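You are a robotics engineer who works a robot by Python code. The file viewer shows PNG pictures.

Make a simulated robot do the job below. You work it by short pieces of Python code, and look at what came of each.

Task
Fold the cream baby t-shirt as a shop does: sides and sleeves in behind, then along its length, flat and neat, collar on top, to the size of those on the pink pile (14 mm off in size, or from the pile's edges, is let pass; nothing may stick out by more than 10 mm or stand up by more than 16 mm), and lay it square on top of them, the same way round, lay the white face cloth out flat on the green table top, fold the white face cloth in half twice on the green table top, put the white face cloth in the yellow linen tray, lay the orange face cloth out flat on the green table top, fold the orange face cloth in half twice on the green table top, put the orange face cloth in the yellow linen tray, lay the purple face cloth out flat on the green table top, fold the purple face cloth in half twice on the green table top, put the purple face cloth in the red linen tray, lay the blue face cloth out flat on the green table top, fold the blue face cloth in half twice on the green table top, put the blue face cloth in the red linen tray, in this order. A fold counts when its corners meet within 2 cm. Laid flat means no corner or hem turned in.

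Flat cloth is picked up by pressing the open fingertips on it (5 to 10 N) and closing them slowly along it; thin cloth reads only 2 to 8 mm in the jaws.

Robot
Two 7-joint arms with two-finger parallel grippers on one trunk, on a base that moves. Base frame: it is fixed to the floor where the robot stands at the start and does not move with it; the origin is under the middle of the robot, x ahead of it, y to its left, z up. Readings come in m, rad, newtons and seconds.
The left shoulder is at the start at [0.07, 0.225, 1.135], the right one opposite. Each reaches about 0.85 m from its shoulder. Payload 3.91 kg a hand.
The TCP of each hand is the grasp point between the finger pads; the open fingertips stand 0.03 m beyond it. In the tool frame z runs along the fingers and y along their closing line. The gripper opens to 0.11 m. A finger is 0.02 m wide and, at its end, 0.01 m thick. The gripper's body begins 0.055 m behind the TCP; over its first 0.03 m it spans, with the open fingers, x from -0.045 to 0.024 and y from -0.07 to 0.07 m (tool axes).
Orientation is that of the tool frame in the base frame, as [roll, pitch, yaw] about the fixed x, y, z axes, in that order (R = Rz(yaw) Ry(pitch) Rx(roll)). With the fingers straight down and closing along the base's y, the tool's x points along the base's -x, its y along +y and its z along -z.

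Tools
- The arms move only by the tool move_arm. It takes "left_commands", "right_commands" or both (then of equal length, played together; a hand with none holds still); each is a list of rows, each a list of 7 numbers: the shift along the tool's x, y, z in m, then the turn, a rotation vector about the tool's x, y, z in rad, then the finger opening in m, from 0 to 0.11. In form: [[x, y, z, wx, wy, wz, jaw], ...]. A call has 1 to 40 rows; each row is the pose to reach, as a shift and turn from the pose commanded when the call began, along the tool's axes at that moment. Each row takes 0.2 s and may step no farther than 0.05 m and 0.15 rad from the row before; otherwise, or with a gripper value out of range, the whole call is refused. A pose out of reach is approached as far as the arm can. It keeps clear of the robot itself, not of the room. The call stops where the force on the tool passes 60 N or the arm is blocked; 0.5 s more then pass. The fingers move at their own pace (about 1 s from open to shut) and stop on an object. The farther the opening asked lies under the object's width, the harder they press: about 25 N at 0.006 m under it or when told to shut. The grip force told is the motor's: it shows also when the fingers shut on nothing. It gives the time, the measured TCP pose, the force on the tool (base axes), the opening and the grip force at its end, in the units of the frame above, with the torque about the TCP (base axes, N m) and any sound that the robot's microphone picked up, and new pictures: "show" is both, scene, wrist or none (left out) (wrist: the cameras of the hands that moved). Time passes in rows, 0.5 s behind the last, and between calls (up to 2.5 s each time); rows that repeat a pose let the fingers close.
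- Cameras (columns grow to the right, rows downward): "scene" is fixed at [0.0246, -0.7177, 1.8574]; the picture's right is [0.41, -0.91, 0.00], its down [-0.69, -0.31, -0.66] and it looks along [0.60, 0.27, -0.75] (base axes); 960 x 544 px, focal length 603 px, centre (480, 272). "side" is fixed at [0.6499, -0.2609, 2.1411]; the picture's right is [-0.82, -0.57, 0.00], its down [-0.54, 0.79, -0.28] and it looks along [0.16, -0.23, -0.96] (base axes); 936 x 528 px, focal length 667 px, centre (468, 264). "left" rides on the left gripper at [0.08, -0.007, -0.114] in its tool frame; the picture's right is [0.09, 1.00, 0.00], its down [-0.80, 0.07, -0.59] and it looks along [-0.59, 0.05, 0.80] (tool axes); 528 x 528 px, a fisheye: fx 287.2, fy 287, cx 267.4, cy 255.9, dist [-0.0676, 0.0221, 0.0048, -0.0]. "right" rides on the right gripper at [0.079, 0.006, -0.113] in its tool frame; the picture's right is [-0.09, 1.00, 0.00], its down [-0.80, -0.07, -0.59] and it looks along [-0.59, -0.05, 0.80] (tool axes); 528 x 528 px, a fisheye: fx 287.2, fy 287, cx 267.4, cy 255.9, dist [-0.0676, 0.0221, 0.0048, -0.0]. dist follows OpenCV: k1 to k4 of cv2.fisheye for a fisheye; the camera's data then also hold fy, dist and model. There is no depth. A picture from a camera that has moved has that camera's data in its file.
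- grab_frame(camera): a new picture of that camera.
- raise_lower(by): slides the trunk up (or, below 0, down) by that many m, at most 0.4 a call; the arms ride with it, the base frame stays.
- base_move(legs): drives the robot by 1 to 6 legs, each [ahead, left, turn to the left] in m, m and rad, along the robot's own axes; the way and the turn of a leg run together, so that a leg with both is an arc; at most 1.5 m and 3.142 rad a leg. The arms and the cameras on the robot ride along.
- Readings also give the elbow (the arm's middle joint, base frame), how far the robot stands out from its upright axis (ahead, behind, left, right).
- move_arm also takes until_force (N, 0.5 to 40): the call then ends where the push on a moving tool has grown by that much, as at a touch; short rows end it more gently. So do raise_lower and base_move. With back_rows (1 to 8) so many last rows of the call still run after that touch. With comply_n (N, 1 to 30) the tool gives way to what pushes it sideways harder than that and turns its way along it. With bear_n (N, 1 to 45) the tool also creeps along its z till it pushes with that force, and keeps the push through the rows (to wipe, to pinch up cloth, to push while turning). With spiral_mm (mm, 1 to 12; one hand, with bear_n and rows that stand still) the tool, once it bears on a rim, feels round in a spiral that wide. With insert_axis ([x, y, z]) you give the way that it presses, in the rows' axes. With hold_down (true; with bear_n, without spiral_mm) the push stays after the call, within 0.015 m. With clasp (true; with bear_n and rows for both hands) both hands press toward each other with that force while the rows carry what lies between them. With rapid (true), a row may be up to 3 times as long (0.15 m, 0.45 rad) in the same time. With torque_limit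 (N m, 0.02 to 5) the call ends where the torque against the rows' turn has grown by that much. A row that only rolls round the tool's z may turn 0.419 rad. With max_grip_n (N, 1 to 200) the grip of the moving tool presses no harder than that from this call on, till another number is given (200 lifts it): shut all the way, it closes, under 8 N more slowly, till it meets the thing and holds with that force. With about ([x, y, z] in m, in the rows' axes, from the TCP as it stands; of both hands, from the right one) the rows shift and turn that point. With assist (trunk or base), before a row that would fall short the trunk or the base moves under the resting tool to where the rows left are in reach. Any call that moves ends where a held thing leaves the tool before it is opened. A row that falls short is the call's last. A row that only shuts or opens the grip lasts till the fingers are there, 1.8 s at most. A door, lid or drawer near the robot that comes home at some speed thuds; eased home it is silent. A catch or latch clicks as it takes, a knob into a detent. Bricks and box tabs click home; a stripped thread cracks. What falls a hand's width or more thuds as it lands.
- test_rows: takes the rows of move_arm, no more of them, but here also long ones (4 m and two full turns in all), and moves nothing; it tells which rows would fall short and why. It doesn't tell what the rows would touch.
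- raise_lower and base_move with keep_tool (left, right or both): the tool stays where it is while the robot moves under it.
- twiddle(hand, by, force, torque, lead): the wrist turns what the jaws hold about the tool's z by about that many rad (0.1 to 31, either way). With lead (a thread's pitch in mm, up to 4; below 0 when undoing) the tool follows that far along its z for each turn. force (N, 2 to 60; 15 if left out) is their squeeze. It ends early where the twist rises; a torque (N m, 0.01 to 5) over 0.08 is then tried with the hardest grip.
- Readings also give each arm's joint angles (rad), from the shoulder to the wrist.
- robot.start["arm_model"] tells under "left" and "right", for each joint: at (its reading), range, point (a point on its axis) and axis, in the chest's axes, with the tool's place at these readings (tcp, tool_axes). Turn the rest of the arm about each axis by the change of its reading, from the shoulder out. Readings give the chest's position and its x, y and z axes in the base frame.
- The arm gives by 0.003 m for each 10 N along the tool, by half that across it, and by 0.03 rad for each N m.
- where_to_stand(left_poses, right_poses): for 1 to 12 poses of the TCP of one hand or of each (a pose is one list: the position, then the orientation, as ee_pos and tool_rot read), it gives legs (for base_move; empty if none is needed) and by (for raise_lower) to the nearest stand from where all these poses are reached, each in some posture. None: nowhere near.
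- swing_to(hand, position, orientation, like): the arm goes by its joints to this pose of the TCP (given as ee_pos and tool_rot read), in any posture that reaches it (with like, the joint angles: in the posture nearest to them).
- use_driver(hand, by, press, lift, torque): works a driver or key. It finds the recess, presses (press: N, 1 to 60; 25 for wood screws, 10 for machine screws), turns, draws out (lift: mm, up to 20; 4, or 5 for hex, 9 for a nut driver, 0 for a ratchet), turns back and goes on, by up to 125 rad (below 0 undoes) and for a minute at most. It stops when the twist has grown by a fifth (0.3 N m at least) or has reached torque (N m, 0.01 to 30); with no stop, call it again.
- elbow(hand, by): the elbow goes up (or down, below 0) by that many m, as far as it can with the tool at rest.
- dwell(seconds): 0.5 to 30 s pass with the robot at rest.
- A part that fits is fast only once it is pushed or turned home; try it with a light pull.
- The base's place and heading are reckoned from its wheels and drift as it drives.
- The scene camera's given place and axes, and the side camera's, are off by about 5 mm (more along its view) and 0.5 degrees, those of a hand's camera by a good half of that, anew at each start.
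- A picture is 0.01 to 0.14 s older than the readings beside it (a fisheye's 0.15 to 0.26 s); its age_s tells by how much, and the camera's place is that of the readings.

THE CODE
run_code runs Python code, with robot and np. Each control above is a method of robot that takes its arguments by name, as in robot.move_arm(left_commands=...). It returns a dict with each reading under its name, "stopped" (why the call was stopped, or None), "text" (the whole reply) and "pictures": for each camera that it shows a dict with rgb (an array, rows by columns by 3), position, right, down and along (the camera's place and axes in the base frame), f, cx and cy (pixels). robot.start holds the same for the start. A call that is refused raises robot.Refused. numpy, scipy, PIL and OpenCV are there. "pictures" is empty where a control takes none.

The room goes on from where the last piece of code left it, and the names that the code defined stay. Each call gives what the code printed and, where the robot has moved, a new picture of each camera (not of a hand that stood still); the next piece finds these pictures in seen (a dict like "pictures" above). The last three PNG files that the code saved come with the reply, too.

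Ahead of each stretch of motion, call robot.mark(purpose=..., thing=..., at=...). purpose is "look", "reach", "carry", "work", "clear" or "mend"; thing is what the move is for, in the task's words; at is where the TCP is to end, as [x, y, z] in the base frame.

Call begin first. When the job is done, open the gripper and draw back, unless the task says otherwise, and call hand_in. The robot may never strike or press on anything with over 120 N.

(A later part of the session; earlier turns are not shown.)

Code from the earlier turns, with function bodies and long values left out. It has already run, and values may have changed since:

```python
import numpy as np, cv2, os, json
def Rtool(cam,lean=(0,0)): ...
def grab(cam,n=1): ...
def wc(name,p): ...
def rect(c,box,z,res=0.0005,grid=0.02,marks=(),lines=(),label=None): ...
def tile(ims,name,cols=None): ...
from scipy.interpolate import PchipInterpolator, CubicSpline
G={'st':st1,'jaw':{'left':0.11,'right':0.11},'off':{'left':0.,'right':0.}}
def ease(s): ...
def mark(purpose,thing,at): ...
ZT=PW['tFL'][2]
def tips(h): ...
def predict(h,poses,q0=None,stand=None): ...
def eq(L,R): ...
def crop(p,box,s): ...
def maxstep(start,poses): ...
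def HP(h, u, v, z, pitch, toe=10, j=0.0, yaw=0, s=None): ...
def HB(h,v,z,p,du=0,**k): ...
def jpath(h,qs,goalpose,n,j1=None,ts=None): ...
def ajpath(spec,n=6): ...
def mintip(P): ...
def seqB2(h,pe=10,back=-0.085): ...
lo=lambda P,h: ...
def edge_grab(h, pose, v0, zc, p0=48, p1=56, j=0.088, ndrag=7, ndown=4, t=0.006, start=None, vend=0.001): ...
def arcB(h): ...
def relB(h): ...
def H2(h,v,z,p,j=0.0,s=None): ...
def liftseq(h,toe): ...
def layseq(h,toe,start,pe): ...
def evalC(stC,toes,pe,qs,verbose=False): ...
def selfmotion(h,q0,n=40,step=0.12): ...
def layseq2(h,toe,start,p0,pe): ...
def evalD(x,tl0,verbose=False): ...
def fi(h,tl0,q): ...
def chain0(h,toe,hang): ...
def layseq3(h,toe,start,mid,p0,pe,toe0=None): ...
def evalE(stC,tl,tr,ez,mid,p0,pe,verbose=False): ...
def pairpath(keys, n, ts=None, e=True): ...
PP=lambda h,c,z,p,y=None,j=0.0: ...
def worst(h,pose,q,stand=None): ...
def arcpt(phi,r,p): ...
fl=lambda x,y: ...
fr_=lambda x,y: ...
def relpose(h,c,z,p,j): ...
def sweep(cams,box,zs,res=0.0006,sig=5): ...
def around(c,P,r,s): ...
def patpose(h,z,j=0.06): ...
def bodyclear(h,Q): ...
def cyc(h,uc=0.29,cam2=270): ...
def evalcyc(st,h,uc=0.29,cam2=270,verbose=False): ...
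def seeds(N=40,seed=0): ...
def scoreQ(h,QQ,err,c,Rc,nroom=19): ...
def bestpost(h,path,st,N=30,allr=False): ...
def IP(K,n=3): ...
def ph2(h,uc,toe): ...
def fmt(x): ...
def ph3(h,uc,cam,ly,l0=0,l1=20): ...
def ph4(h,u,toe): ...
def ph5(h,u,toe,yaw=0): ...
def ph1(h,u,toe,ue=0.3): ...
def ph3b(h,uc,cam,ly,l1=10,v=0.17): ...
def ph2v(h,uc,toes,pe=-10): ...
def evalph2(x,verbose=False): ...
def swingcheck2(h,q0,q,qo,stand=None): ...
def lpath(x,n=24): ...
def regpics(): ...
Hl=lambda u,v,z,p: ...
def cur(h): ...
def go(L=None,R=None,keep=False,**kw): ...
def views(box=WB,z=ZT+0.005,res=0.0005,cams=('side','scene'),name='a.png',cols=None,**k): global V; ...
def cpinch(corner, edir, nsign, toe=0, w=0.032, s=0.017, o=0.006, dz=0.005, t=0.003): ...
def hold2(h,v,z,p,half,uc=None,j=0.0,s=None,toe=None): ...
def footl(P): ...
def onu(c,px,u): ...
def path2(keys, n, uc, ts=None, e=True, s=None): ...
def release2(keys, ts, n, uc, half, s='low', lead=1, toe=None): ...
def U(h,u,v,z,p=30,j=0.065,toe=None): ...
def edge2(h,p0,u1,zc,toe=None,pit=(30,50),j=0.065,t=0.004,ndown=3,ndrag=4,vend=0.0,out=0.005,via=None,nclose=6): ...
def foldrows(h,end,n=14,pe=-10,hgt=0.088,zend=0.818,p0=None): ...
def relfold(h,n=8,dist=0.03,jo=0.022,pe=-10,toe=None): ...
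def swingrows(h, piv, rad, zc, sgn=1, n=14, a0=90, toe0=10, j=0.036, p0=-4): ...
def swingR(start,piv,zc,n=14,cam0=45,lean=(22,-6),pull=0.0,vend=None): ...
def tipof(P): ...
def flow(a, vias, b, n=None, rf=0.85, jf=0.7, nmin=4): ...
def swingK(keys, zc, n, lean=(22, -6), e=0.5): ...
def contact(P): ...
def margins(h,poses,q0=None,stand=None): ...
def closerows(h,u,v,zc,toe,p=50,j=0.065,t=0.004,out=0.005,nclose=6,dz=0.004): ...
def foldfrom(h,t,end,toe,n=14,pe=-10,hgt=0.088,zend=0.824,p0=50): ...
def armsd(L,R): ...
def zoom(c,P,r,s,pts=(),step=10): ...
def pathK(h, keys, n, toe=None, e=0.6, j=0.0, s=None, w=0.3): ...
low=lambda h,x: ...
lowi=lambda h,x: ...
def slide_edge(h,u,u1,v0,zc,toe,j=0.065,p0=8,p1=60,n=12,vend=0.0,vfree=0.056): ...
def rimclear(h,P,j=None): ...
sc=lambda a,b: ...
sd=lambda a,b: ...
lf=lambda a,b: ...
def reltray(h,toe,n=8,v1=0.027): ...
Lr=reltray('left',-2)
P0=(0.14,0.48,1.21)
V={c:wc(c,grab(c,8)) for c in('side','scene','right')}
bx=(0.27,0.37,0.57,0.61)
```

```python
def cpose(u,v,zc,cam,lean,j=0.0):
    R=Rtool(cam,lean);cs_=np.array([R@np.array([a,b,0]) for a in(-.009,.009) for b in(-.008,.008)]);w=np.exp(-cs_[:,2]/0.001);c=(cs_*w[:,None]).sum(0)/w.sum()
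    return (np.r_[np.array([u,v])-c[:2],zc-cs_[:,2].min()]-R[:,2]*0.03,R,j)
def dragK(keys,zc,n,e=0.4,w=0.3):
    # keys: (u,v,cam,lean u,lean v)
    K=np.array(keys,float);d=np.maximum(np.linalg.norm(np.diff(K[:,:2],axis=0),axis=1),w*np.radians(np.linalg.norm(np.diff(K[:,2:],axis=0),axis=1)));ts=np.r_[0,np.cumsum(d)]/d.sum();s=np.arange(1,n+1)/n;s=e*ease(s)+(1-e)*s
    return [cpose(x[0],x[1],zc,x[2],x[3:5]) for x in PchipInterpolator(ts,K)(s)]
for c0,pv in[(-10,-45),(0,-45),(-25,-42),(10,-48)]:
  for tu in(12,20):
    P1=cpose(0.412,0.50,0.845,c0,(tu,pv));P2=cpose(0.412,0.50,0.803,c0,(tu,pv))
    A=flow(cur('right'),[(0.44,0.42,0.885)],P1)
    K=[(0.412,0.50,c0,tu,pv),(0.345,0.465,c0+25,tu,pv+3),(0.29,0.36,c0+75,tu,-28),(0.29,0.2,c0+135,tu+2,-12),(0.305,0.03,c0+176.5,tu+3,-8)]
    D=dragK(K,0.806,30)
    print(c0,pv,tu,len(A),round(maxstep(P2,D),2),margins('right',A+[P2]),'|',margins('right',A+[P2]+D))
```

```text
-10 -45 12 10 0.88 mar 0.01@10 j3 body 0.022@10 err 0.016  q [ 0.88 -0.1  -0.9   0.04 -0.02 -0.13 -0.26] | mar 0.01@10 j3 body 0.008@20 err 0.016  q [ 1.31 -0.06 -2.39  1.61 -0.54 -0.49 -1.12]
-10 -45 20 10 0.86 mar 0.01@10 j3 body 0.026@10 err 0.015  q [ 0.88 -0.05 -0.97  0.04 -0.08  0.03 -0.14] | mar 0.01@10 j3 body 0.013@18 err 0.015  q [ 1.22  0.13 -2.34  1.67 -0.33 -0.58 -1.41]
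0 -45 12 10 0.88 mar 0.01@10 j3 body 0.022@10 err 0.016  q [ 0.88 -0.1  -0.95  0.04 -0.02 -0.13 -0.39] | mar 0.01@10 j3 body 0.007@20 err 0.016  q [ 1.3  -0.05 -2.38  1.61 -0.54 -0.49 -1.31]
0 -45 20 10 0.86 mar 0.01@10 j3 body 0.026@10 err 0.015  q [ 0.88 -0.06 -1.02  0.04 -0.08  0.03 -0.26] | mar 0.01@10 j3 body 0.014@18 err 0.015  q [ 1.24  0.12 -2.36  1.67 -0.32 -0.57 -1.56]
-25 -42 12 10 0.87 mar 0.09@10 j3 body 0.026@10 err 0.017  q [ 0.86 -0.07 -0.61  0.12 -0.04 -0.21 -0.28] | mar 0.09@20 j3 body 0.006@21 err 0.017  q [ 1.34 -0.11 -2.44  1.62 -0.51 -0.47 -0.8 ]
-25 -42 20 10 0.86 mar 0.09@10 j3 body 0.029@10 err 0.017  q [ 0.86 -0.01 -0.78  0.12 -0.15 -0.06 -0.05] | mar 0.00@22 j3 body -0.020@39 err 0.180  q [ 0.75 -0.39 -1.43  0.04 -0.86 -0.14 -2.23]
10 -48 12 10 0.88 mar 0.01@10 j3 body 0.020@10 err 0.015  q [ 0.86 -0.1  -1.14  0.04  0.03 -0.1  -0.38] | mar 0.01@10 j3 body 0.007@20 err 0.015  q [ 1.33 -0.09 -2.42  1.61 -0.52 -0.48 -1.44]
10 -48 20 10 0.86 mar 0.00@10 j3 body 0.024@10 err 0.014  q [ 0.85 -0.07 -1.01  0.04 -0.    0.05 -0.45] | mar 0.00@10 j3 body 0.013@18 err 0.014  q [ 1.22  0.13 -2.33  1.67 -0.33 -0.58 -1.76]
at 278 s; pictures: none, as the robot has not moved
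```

```python
for u,v in[(0.405,0.475),(0.405,0.465),(0.405,0.455)]:
 for c0,pv in[(0,-40),(0,-46),(70,-44)]:
  for tu in(14,22):
    P1=cpose(u,v,0.845,c0,(tu,pv));P2=cpose(u,v,0.81,c0,(tu,pv))
    A=flow(cur('right'),[(0.44,0.39,0.885)],P1)
    if c0==0:K=[(u,v,c0,tu,pv),(0.34,0.43,c0+25,tu,pv+3),(0.29,0.34,c0+75,tu,-28),(0.29,0.2,c0+135,tu+2,-12),(0.305,0.045,c0+176.5,tu+3,-8)]
    else:K=[(u,v,c0,tu,pv),(0.335,0.42,c0-10,tu,pv+3),(0.28,0.32,c0-60,tu,-28),(0.28,0.19,c0-130,tu+2,-12),(0.305,0.045,c0-183.5,tu+3,-8)]
    D=dragK(K,0.812,30)
    print(v,c0,pv,tu,round(maxstep(P2,D),2),margins('right',A+[P2])[:42],'|',margins('right',A+[P2]+D))
```

```text
0.475 0 -40 14 0.87 mar 0.27@10 j3 body 0.031@10 err 0.000  q  | mar 0.27@10 j3 body 0.031@10 err 0.000  q [ 1.12  0.18 -2.12  1.62 -0.6  -0.59 -1.64]
0.475 0 -40 22 0.85 mar 0.29@10 j3 body 0.034@10 err 0.000  q  | mar 0.29@10 j3 body 0.034@10 err 0.000  q [ 1.1   0.3  -2.16  1.68 -0.34 -0.58 -1.82]
0.475 0 -46 14 0.87 mar 0.37@10 j3 body 0.033@10 err 0.000  q  | mar 0.37@10 j3 body 0.032@13 err 0.000  q [ 1.1   0.2  -2.09  1.61 -0.61 -0.61 -1.67]
0.475 0 -46 22 0.85 mar 0.38@10 j3 body 0.035@10 err 0.000  q  | mar 0.38@10 j3 body 0.035@14 err 0.000  q [ 1.08  0.31 -2.14  1.68 -0.35 -0.59 -1.84]
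0.475 70 -44 14 1.01 mar 0.35@13 j3 body 0.034@13 err 0.000  q  | mar 0.12@43 j1 body -0.041@43 err 0.000  q [-0.4  -0.28 -0.53  1.63  0.52 -1.04  0.49]
0.475 70 -44 22 1.02 mar 0.36@13 j3 body 0.036@13 err 0.000  q  | mar 0.09@43 j1 body -0.050@43 err 0.000  q [-0.5  -0.31 -0.37  1.69  0.14 -1.    0.62]
0.465 0 -40 14 0.87 mar 0.44@10 j3 body 0.035@10 err 0.000  q  | mar 0.44@10 j3 body 0.032@15 err 0.000  q [ 1.13  0.18 -2.12  1.62 -0.6  -0.59 -1.63]
0.465 0 -40 22 0.85 mar 0.45@10 j3 body 0.038@10 err 0.000  q  | mar 0.40@40 j2 body 0.035@15 err 0.000  q [ 1.1   0.29 -2.16  1.68 -0.34 -0.58 -1.82]
0.465 0 -46 14 0.87 mar 0.48@0 j3 body 0.036@10 err 0.000  q [ | mar 0.47@14 j1 body 0.033@21 err 0.000  q [ 1.1   0.2  -2.09  1.61 -0.61 -0.6  -1.66]
0.465 0 -46 22 0.85 mar 0.48@0 j3 body 0.038@10 err 0.000  q [ | mar 0.42@40 j2 body 0.035@14 err 0.000  q [ 1.08  0.31 -2.14  1.68 -0.35 -0.59 -1.84]
0.465 70 -44 14 1.0 mar 0.48@0 j3 body 0.038@13 err 0.000  q [ | mar 0.12@43 j1 body -0.041@43 err 0.000  q [-0.4  -0.28 -0.53  1.63  0.52 -1.04  0.49]
0.465 70 -44 22 1.02 mar 0.47@0 j3 body 0.040@13 err 0.000  q [ | mar 0.09@43 j1 body -0.050@43 err 0.000  q [-0.5  -0.31 -0.37  1.69  0.14 -1.    0.62]
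0.455 0 -40 14 0.87 mar 0.49@0 j3 body 0.038@9 err 0.000  q [  | mar 0.44@39 j2 body 0.032@18 err 0.000  q [ 1.13  0.18 -2.12  1.62 -0.6  -0.59 -1.63]
0.455 0 -40 22 0.85 mar 0.49@0 j3 body 0.040@9 err 0.000  q [  | mar 0.40@39 j2 body 0.035@14 err 0.000  q [ 1.1   0.29 -2.16  1.68 -0.34 -0.58 -1.82]
0.455 0 -46 14 0.87 mar 0.49@0 j3 body 0.038@9 err 0.000  q [  | mar 0.47@19 j1 body 0.033@19 err 0.000  q [ 1.1   0.2  -2.09  1.61 -0.61 -0.6  -1.66]
0.455 0 -46 22 0.85 mar 0.49@0 j3 body 0.040@9 err 0.000  q [  | mar 0.42@39 j2 body 0.036@14 err 0.000  q [ 1.08  0.3  -2.14  1.68 -0.35 -0.59 -1.84]
0.455 70 -44 14 1.0 mar 0.48@0 j3 body 0.041@13 err 0.000  q [ | mar 0.12@43 j1 body -0.041@43 err 0.000  q [-0.4  -0.28 -0.53  1.63  0.52 -1.04  0.49]
0.455 70 -44 22 1.01 mar 0.47@0 j3 body 0.043@13 err 0.000  q [ | mar 0.09@43 j1 body -0.050@43 err 0.000  q [-0.5  -0.31 -0.36  1.69  0.14 -1.    0.62]
at 278 s; pictures: none, as the robot has not moved
```

```python
def campos(P):return P[0]+P[1]@np.array([0.08,0,-0.114])
u,v=0.405,0.472
for c0,pv,tu in[(-60,-42,14),(-75,-42,14),(-45,-44,16)]:
    P1=cpose(u,v,0.84,c0,(tu,pv));P2=cpose(u,v,0.81,c0,(tu,pv))
    A=flow(cur('right'),[(0.44,0.39,0.89)],P1)
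    K=[(u,v,c0,tu,pv),(0.34,0.432,c0+25,tu,pv+4),(0.29,0.34,c0+75,tu+3,-26),(0.29,0.2,c0+135,tu+6,-12),(0.305,0.045,c0+176.5,tu+8,-10)]
    D=dragK(K,0.812,28)
    print(c0,len(A),round(maxstep(P2,D),2),margins('right',A+[P2]+D),np.round(campos(P2),3),'min cam z',round(min(campos(x)[2] for x in D),3))
tl=tipof(cur('left'))
WL=(0.14,0.06,0.90,30)
Ld=pathK('left',[(*tl,25),(0.13,0.33,1.285,40),(0.135,0.24,1.17,45),(0.138,0.15,1.0,36),WL],17,-2,j=0.05)
print(maxstep(cur('left'),Ld),margins('left',Ld))
```

```text
-60 11 0.92 mar 0.39@11 j3 body 0.029@16 err 0.000  q [ 0.91  0.35 -1.92  1.66 -0.47 -0.71 -0.94] [0.472 0.337 0.866] min cam z 0.87
-75 14 0.92 mar 0.39@14 j3 body 0.029@19 err 0.000  q [ 0.86  0.38 -1.86  1.66 -0.48 -0.73 -0.74] [0.446 0.326 0.864] min cam z 0.867
-45 10 0.92 mar 0.41@10 j3 body 0.031@15 err 0.000  q [ 0.94  0.36 -1.99  1.68 -0.39 -0.69 -1.2 ] [0.49  0.347 0.864] min cam z 0.869
1.1116693271422788 mar 0.16@3 j5 body -0.027@16 err 0.000 wall 0.045 trays 0.032 q [-0.62 -0.23  0.14  2.16 -0.2  -1.02 -1.85]
at 278 s; pictures: none, as the robot has not moved
```

```python
c0,pv,tu=-68,-42,14
P1=cpose(u,v,0.84,c0,(tu,pv));P2=cpose(u,v,0.81,c0,(tu,pv))
A=flow(cur('right'),[(0.44,0.39,0.89)],P1,n=19,rf=0.8)
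K=[(u,v,c0,tu,pv),(0.34,0.432,c0+25,tu,pv+4),(0.29,0.34,c0+75,tu+3,-26),(0.29,0.2,c0+135,tu+6,-12),(0.305,0.045,c0+176.5,tu+8,-10)]
D=dragK(K,0.812,28)
for WL in[(0.17,0.10,0.91,35,-2),(0.17,0.10,0.91,35,-7),(0.19,0.10,0.91,35,-5),(0.15,0.14,0.92,30,-7),(0.17,0.16,0.93,30,-5)]:
    Ld=pathK('left',[(*tl,25,-2),(0.135,0.33,1.29,42,-2),(0.155,0.25,1.17,47,-3),(WL[0],0.19,1.02,40,WL[4]),WL],19,j=0.05)
    Q=predict('left',Ld)[0]
    E=flow(Ld[-1],[(0.19,0.0,0.86)],U('left',0.2,0,0.806,50,0.065,-2))
    a=predict('left',[Ld[-1]],Q[-1]);b=predict('right',A+[P2]+D)
    print(WL,round(maxstep(cur('left'),Ld),2),margins('left',Ld),'|',margins('left',Ld+E)[:40],'arms %.3f'%(np.linalg.norm(a[1][:,:,None]-b[1][:,None],axis=-1)-a[2][:,None]-b[2][None]).min())
```

```text
(0.17, 0.1, 0.91, 35, -2) 0.98 mar 0.18@1 j5 body 0.022@7 err 0.000 wall 0.046 trays 0.033 q [-0.56  0.1  -0.12  2.12 -0.02 -0.94 -1.59] | mar 0.18@1 j5 body 0.022@7 err 0.000 wal arms 0.061
(0.17, 0.1, 0.91, 35, -7) 0.98 mar 0.18@1 j5 body 0.021@7 err 0.000 wall 0.031 trays 0.033 handle 0.037 q [-0.41  0.54 -0.48  2.11  0.3  -0.99 -1.3 ] | mar 0.18@1 j5 body 0.021@7 err 0.000 wal arms 0.051
(0.19, 0.1, 0.91, 35, -5) 0.99 mar 0.18@1 j5 body 0.021@7 err 0.000 wall 0.033 trays 0.033 handle 0.038 q [-0.4   0.53 -0.52  2.11  0.29 -0.99 -1.29] | mar 0.18@1 j5 body 0.021@7 err 0.000 wal arms 0.037
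(0.15, 0.14, 0.92, 30, -7) 0.93 mar 0.18@1 j5 body 0.021@7 err 0.000 wall 0.046 trays 0.033 q [-0.32  0.29 -0.28  2.04  0.1  -1.16 -1.45] | mar 0.18@1 j5 body 0.021@7 err 0.000 wal arms 0.070
(0.17, 0.16, 0.93, 30, -5) 0.89 mar 0.18@2 j5 body 0.021@7 err 0.000 wall 0.046 trays 0.033 q [-0.25  0.24 -0.3   2.01  0.07 -1.2  -1.44] | mar 0.18@2 j5 body 0.021@7 err 0.000 wal arms 0.060
at 278 s; pictures: none, as the robot has not moved
```

```python
WL=(0.17,0.13,0.92,33,-2)
Ld=pathK('left',[(*tl,25,-2),(0.135,0.33,1.29,42,-2),(0.155,0.25,1.17,47,-2),(WL[0],0.19,1.02,40,WL[4]),WL],19,j=0.05)
Ld=[(p,R,0.03 if i<6 else 0.05) for i,(p,R,j) in enumerate(Ld)]
P1=cpose(u,v,0.842,c0,(tu,pv))
A=flow(cur('right'),[(0.44,0.39,0.895)],P1,n=19,rf=0.85)
print(margins('left',Ld),margins('right',A),armsd(Ld,A).min(),min(campos(x)[2] for x in A))
mark('reach','orange face cloth',A[-1][0])
go(Ld,A)
V={c:wc(c,grab(c,6)) for c in('side','scene','right')}
tile([zoom(V['scene'],(0.41,0.47,0.81),60,6.5),crop(V['right'],(60,40,480,330),2.4)],'a.png')
```

```text
mar 0.18@1 j5 body 0.015@7 err 0.000 wall 0.046 trays 0.033 q [-0.44  0.07 -0.14  2.08 -0.   -1.06 -1.61] mar 0.47@0 j3 body 0.038@18 err 0.000  q [ 0.64  0.13 -0.67  0.69 -0.09 -0.47  0.59] 0.247 0.8959897070117162
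  > left joints allow a turn about the tool's z of: [3.665, -0.175]
  > right joints allow a turn about the tool's z of: [1.92, -5.411]
  > stops so far: 1
L tcp [0.1721 0.1133 0.9442] cam 181 lean [  1.9 -33.1] jaw 0.0496 gf 0.1 F [-1.  -0.4 -3.1] q [-0.45 -0.   -0.12  2.08  0.04 -1.05 -1.72] elb [ 0.22 -0.35  1.1 ]
R tcp [0.4098 0.4584 0.8691] cam 294 lean [ 12.8 -41.4] jaw 0.0000 gf 19.5 F [ 0.2 -0.5 -0.6] q [ 0.63  0.13 -0.67  0.72 -0.09 -0.48  0.58] elb [0.62 0.04 1.15]
at 282 s; pictures: scene, right, left, side
```

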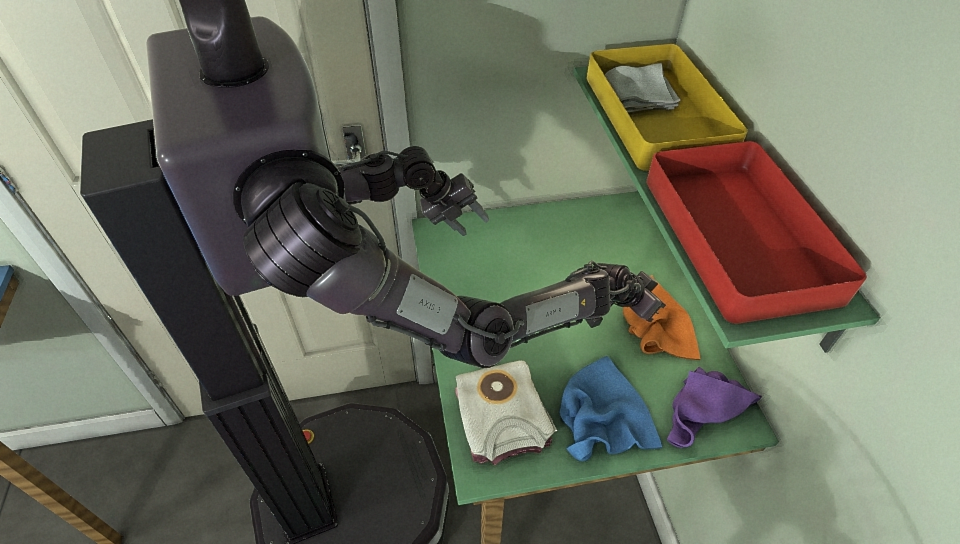

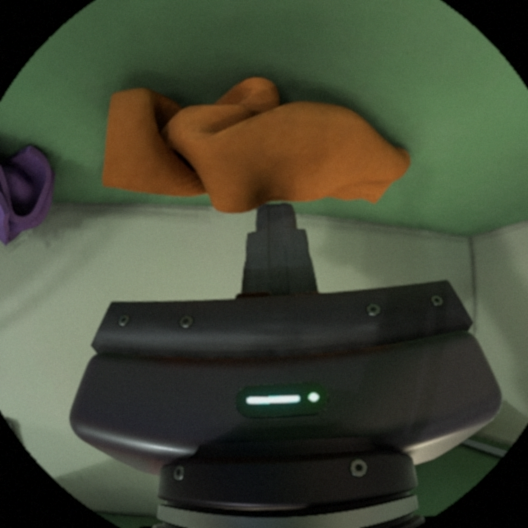

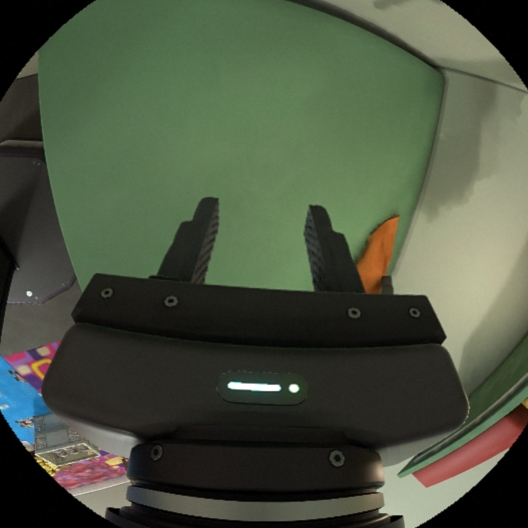

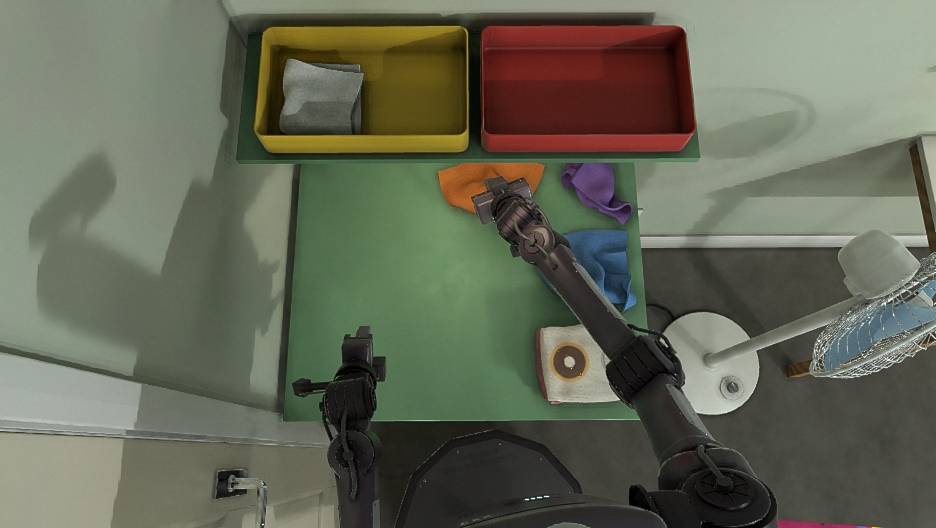

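```python
Pd=[cpose(u,v,z,c0,(tu,pv)) for z in np.linspace(0.836,0.808,6)]
mark('reach','orange face cloth',Pd[-1][0])
r=go(None,Pd,until_force=5)
print(contact(cur('right')),bodyclear('left',np.array([G['st']['left_joint angles']])))
V={c:wc(c,grab(c,6)) for c in('side','scene','right')}
tile([zoom(V['scene'],(0.41,0.47,0.81),60,6.5),crop(V['right'],(60,40,480,330),2.3)],'a.png')
```

```text
> right joints allow a turn about the tool's z of: [2.967, -5.411]
  > stops so far: 1
L tcp [0.1715 0.113  0.9449] cam 181 lean [  2.  -33.1] jaw 0.0496 gf 0.1 F [-1.6 -0.5 -4. ] q [-0.45 -0.01 -0.11  2.08  0.04 -1.06 -1.72] elb [ 0.22 -0.35  1.1 ]
R tcp [0.4114 0.4601 0.8365] cam 293 lean [ 12.5 -41.6] jaw 0.0000 gf 19.6 F [-2.2  0.5  2.5] q [ 0.71  0.04 -0.68  0.44 -0.05 -0.33  0.56] elb [0.59 0.06 1.16]
[0.4048 0.4731 0.8086] [0.028]
at 284 s; pictures: scene, right, side, a.png
```

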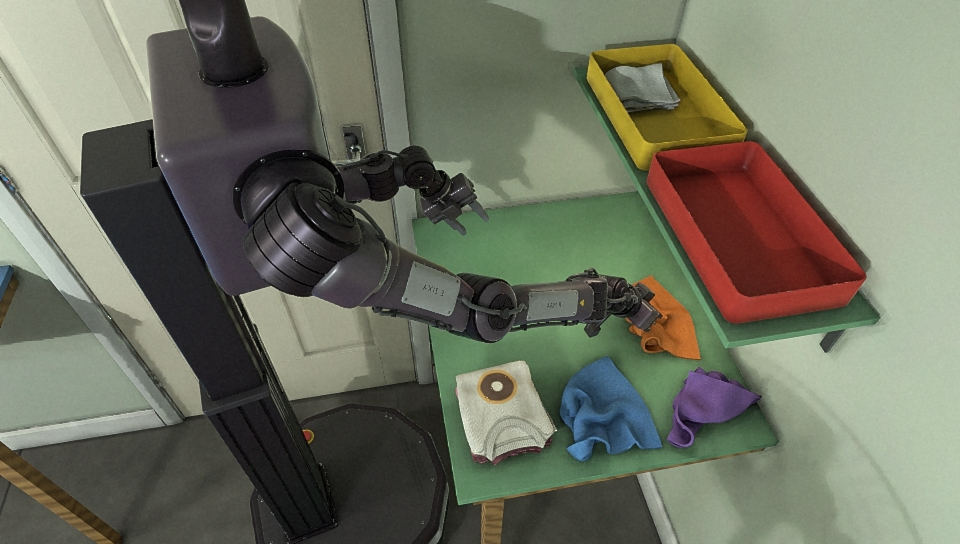

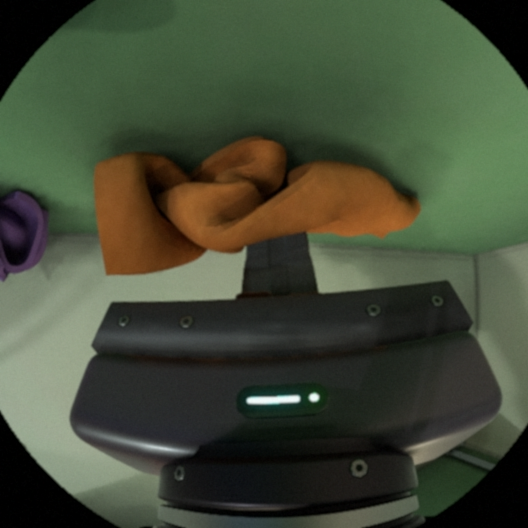

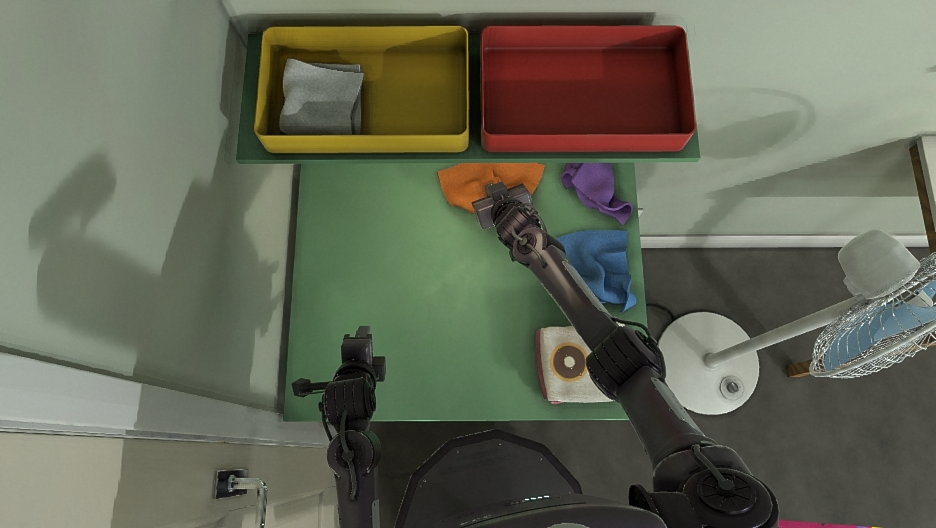

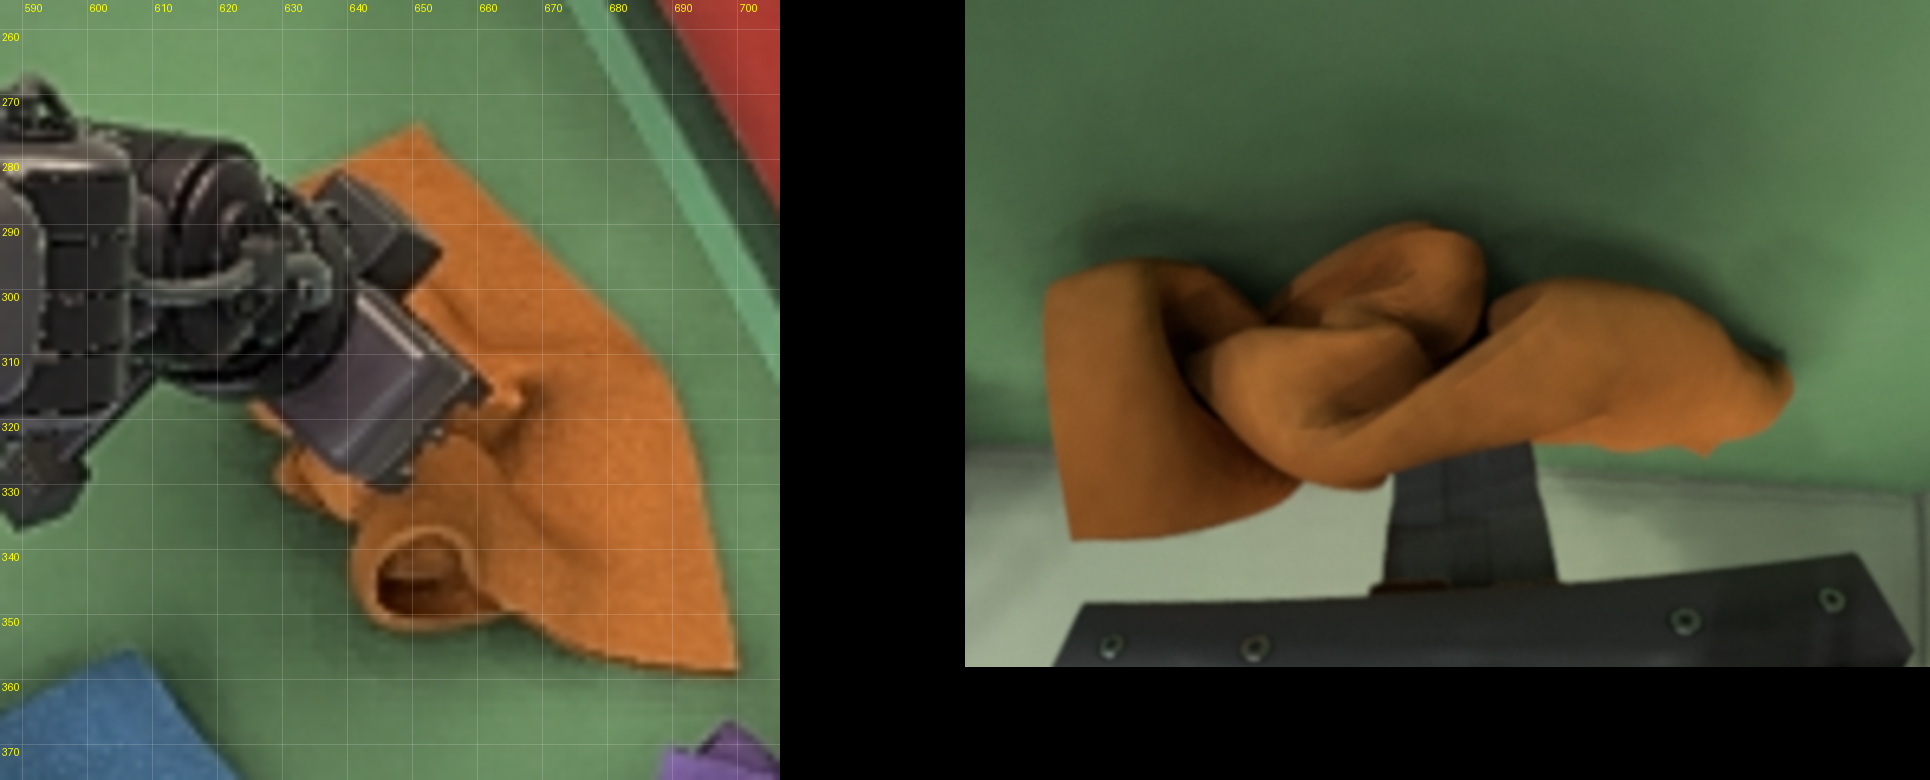

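```python
K=[(0.405,0.473,c0,tu,pv),(0.34,0.432,c0+25,tu,pv+4),(0.29,0.34,c0+75,tu+3,-26),(0.29,0.2,c0+140,tu+6,-12)]
D=dragK(K,0.8085,20)
print(maxstep(cur('right'),D),margins('right',D),armsd([cur('left')]*20,D).min())
mark('carry','orange face cloth',D[-1][0])
go(None,D,keep=True)
views(box=(0.1,0.02,0.5,0.38),cams=('side','scene','left','right'),name='a.png',res=0.0006,cols=2)
```

```text
1.0226497529398582 mar 0.36@0 j3 body 0.027@3 err 0.000  q [ 0.86  0.29 -1.57  1.23 -0.64 -0.5  -0.48] 0.078
  > right joints allow a turn about the tool's z of: [3.665, -3.316]
  > stops so far: 1
L tcp [0.1715 0.1131 0.9449] cam 181 lean [  2.  -33.1] jaw 0.0496 gf 0.0 F [-1.2 -1.4 -3.8] q [-0.45 -0.01 -0.11  2.08  0.04 -1.06 -1.72] elb [ 0.22 -0.35  1.1 ]
R tcp [0.2958 0.2009 0.8406] cam 71 lean [ 19.9 -11.7] jaw 0.0000 gf 20.0 F [1.8 5.1 0.8] q [ 0.86  0.3  -1.56  1.25 -0.64 -0.52 -0.48] elb [0.65 0.08 1.19]
at 288 s; pictures: scene, right, side, a.png
```

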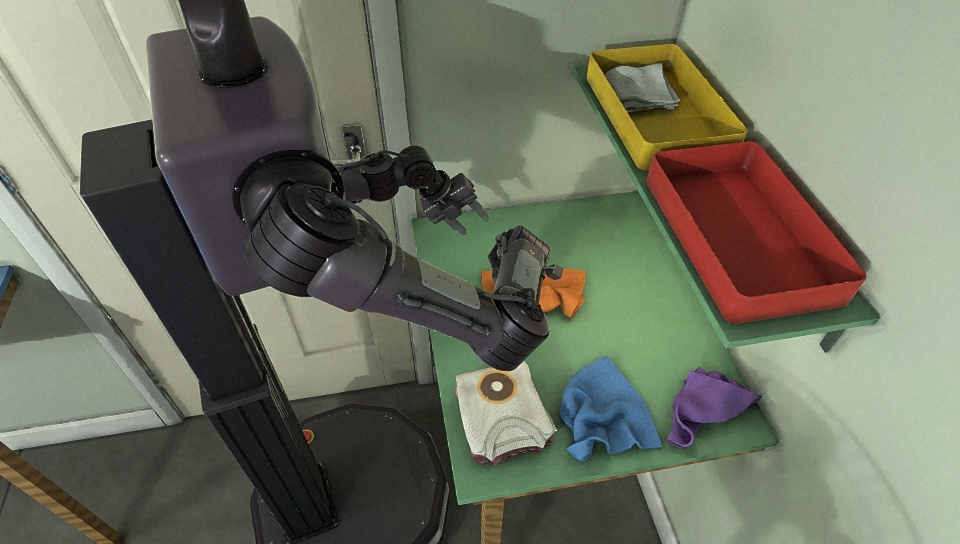

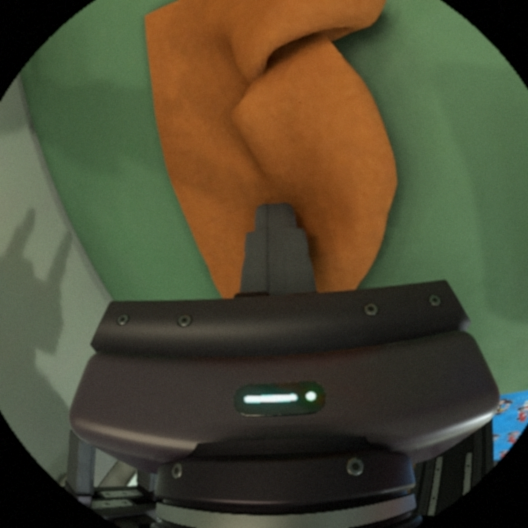

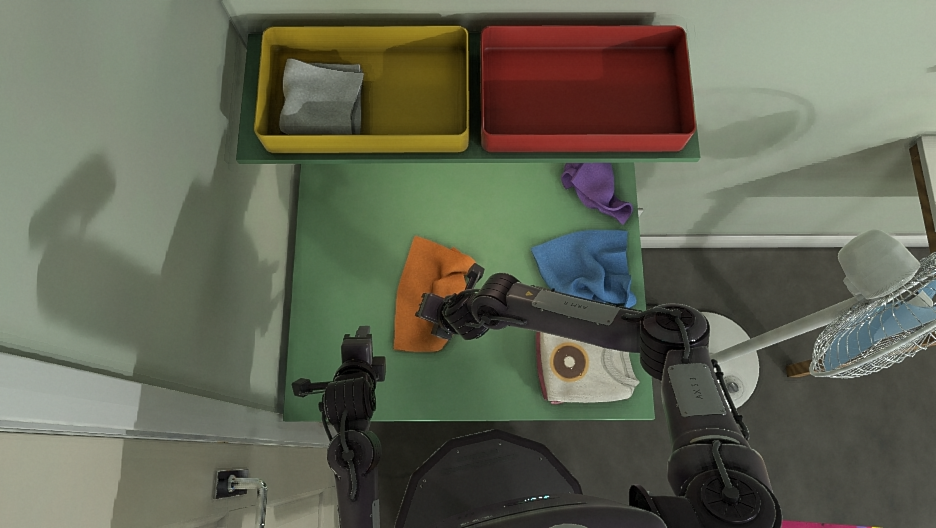

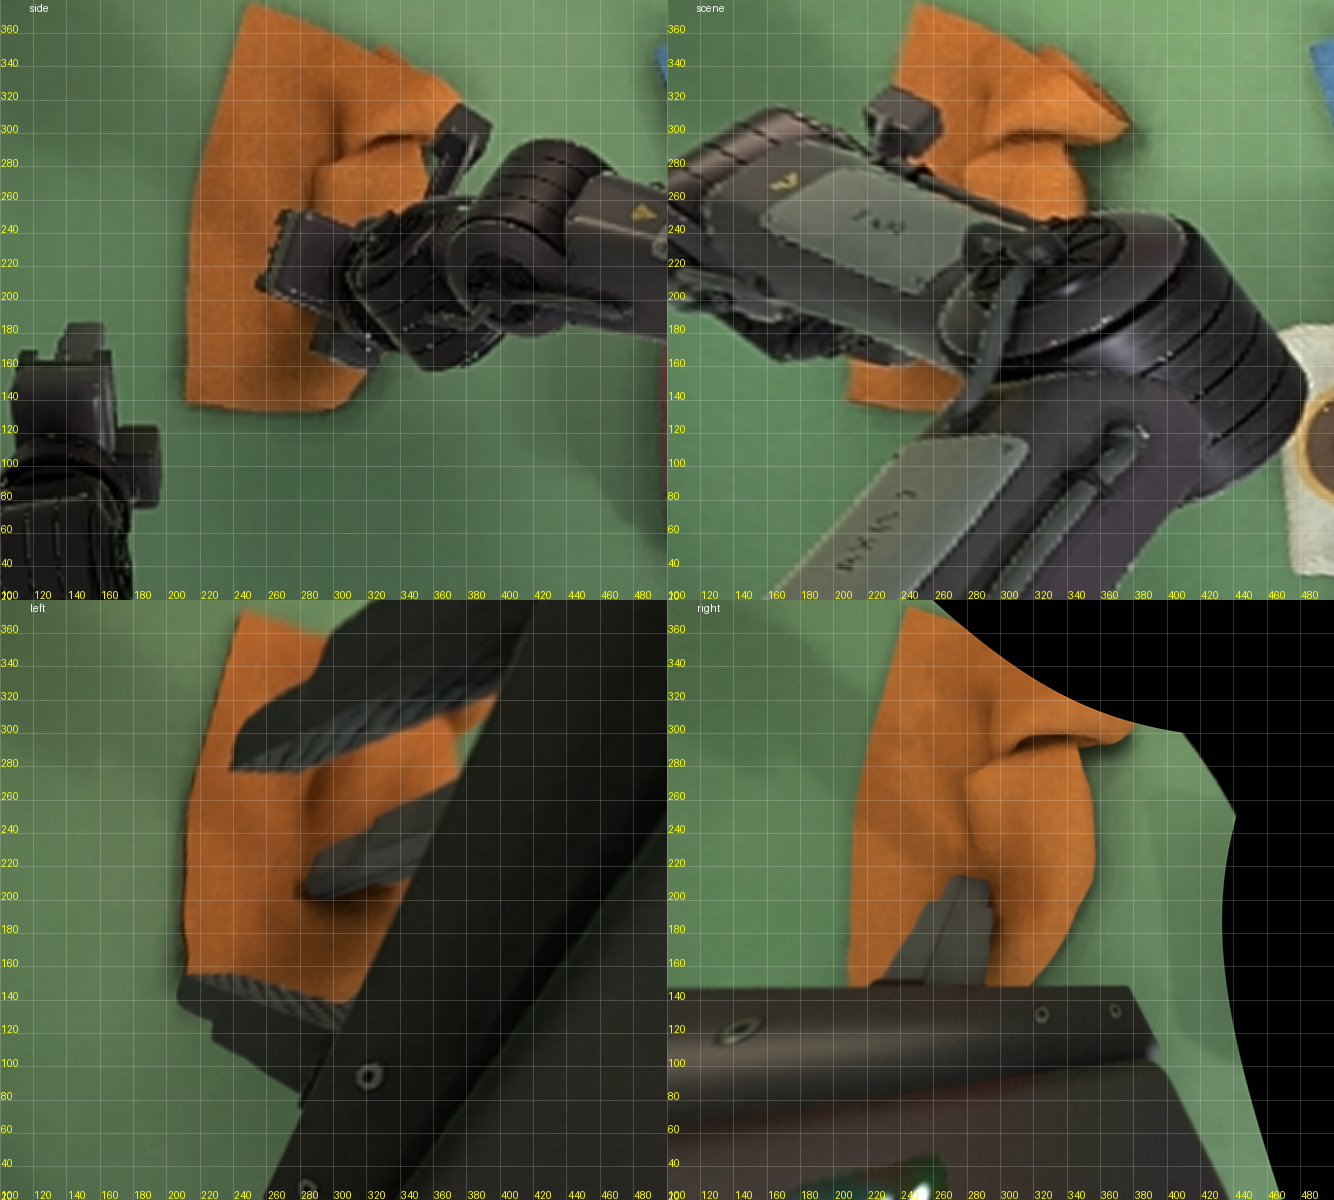

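```python
WR=U('right',0.44,0.07,0.905,33,0.05,24)
cr=cur('right');t0=tipof(cr)
Rr=flow(cr,[t0+[0.003,0,0.035],(0.35,0.16,0.885)],WR,n=12,rf=1.0)
Rr=[(p,R,0.0 if i<2 else j) for i,(p,R,j) in enumerate(Rr)]
print(maxstep(cr,Rr),margins('right',Rr))
for cs,lu,lv,ue in[(150,2,-12,0.265),(150,-2,-18,0.265),(165,0,-15,0.26),(180,0,-15,0.26),(150,4,-20,0.255)]:
    P1=cpose(0.242,0.274,0.802,cs,(lu,lv))
    A=flow(cur('left'),[(0.225,0.25,0.865)],P1,n=10)
    D=dragK([(0.242,0.274,cs,lu,lv),(0.245,0.14,(cs+182)/2,lu,lv-5),(ue,0.008,182,lu,lv-14)],0.802,14)
    L=[cur('left')]*4+A;L2,R2=eq(L,Rr)
    print(cs,lu,lv,ue,round(maxstep(cur('left'),A+D),2),margins('left',A+D),armsd(L2,R2).min(),armsd(L2+D,R2+[R2[-1]]*len(D)).min())
```

```text
0.8035727876554264 mar 0.37@11 j3 body 0.017@11 err 0.000 pile 0.038 q [ 0.35  0.95 -1.74  2.15  0.65 -0.79 -0.34]
150 2 -12 0.265 0.66 mar 0.33@9 j1 body 0.021@9 err 0.000  q [-0.58  0.24 -0.56  1.89  0.45 -0.81 -1.58] 0.08 0.08
150 -2 -18 0.265 0.64 mar 0.34@9 j1 body 0.021@10 err 0.000  q [-0.72  0.09 -0.36  1.9   0.22 -0.62 -1.65] 0.08 0.08
165 0 -15 0.26 0.64 mar 0.30@9 j1 body 0.012@10 err 0.000  q [-0.66  0.15 -0.43  1.91  0.32 -0.71 -1.62] 0.08 0.08
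180 0 -15 0.26 0.64 mar 0.25@9 j1 body 0.002@10 err 0.000  q [-0.67  0.14 -0.43  1.91  0.31 -0.71 -1.63] 0.08 0.08
150 4 -20 0.255 0.64 mar 0.39@9 j1 body 0.029@9 err 0.000  q [-0.63  0.28 -0.57  1.88  0.48 -0.6  -1.57] 0.08 0.08
at 288 s; pictures: none, as the robot has not moved
```

```python
cs,lu,lv,ue=150,2,-15,0.263
P1=cpose(0.242,0.274,0.802,cs,(lu,lv))
A=flow(cur('left'),[(0.225,0.25,0.865)],P1,n=9,jf=0.5)
D=dragK([(0.242,0.274,cs,lu,lv),(0.245,0.14,(cs+182)/2,lu,lv-5),(ue,0.008,182,lu,lv-14)],0.802,13)
L2,R2=eq([cur('left')]*2+A+[A[-1]]+D[:7],Rr)
print(armsd(L2,R2).min(),maxstep(cur('left'),L2))
assert armsd(L2,R2).min()>0.04
mark('carry','orange face cloth',D[-1][0])
go(L2,R2,keep=True)
G['cmd'].pop('right')
views(box=(0.08,-0.02,0.5,0.36),cams=('side','scene','left','right'),name='a.png',res=0.0006,cols=2)
```

```text
0.061 0.7179480484575652
  > left joints allow a turn about the tool's z of: [3.84, -0.698]
  > right joints allow a turn about the tool's z of: [4.363, -2.967]
  > stops so far: 1
L tcp [0.2428 0.1265 0.835 ] cam 168 lean [  1.7 -20.7] jaw 0.0000 gf 19.9 F [-3.6 -0.8 -0.8] q [-0.19  0.13 -0.46  1.66  0.2  -1.08 -1.72] elb [ 0.17 -0.29  1.08]
R tcp [0.4542 0.0335 0.9146] cam 14 lean [ 24.5 -29.5] jaw 0.0503 gf 0.0 F [-0.3  2.2 -0.7] q [ 0.37  0.96 -1.76  2.15  0.66 -0.79 -0.33] elb [ 0.85 -0.03  1.2 ]
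at 292 s; pictures: scene, right, left, side, a.png
```

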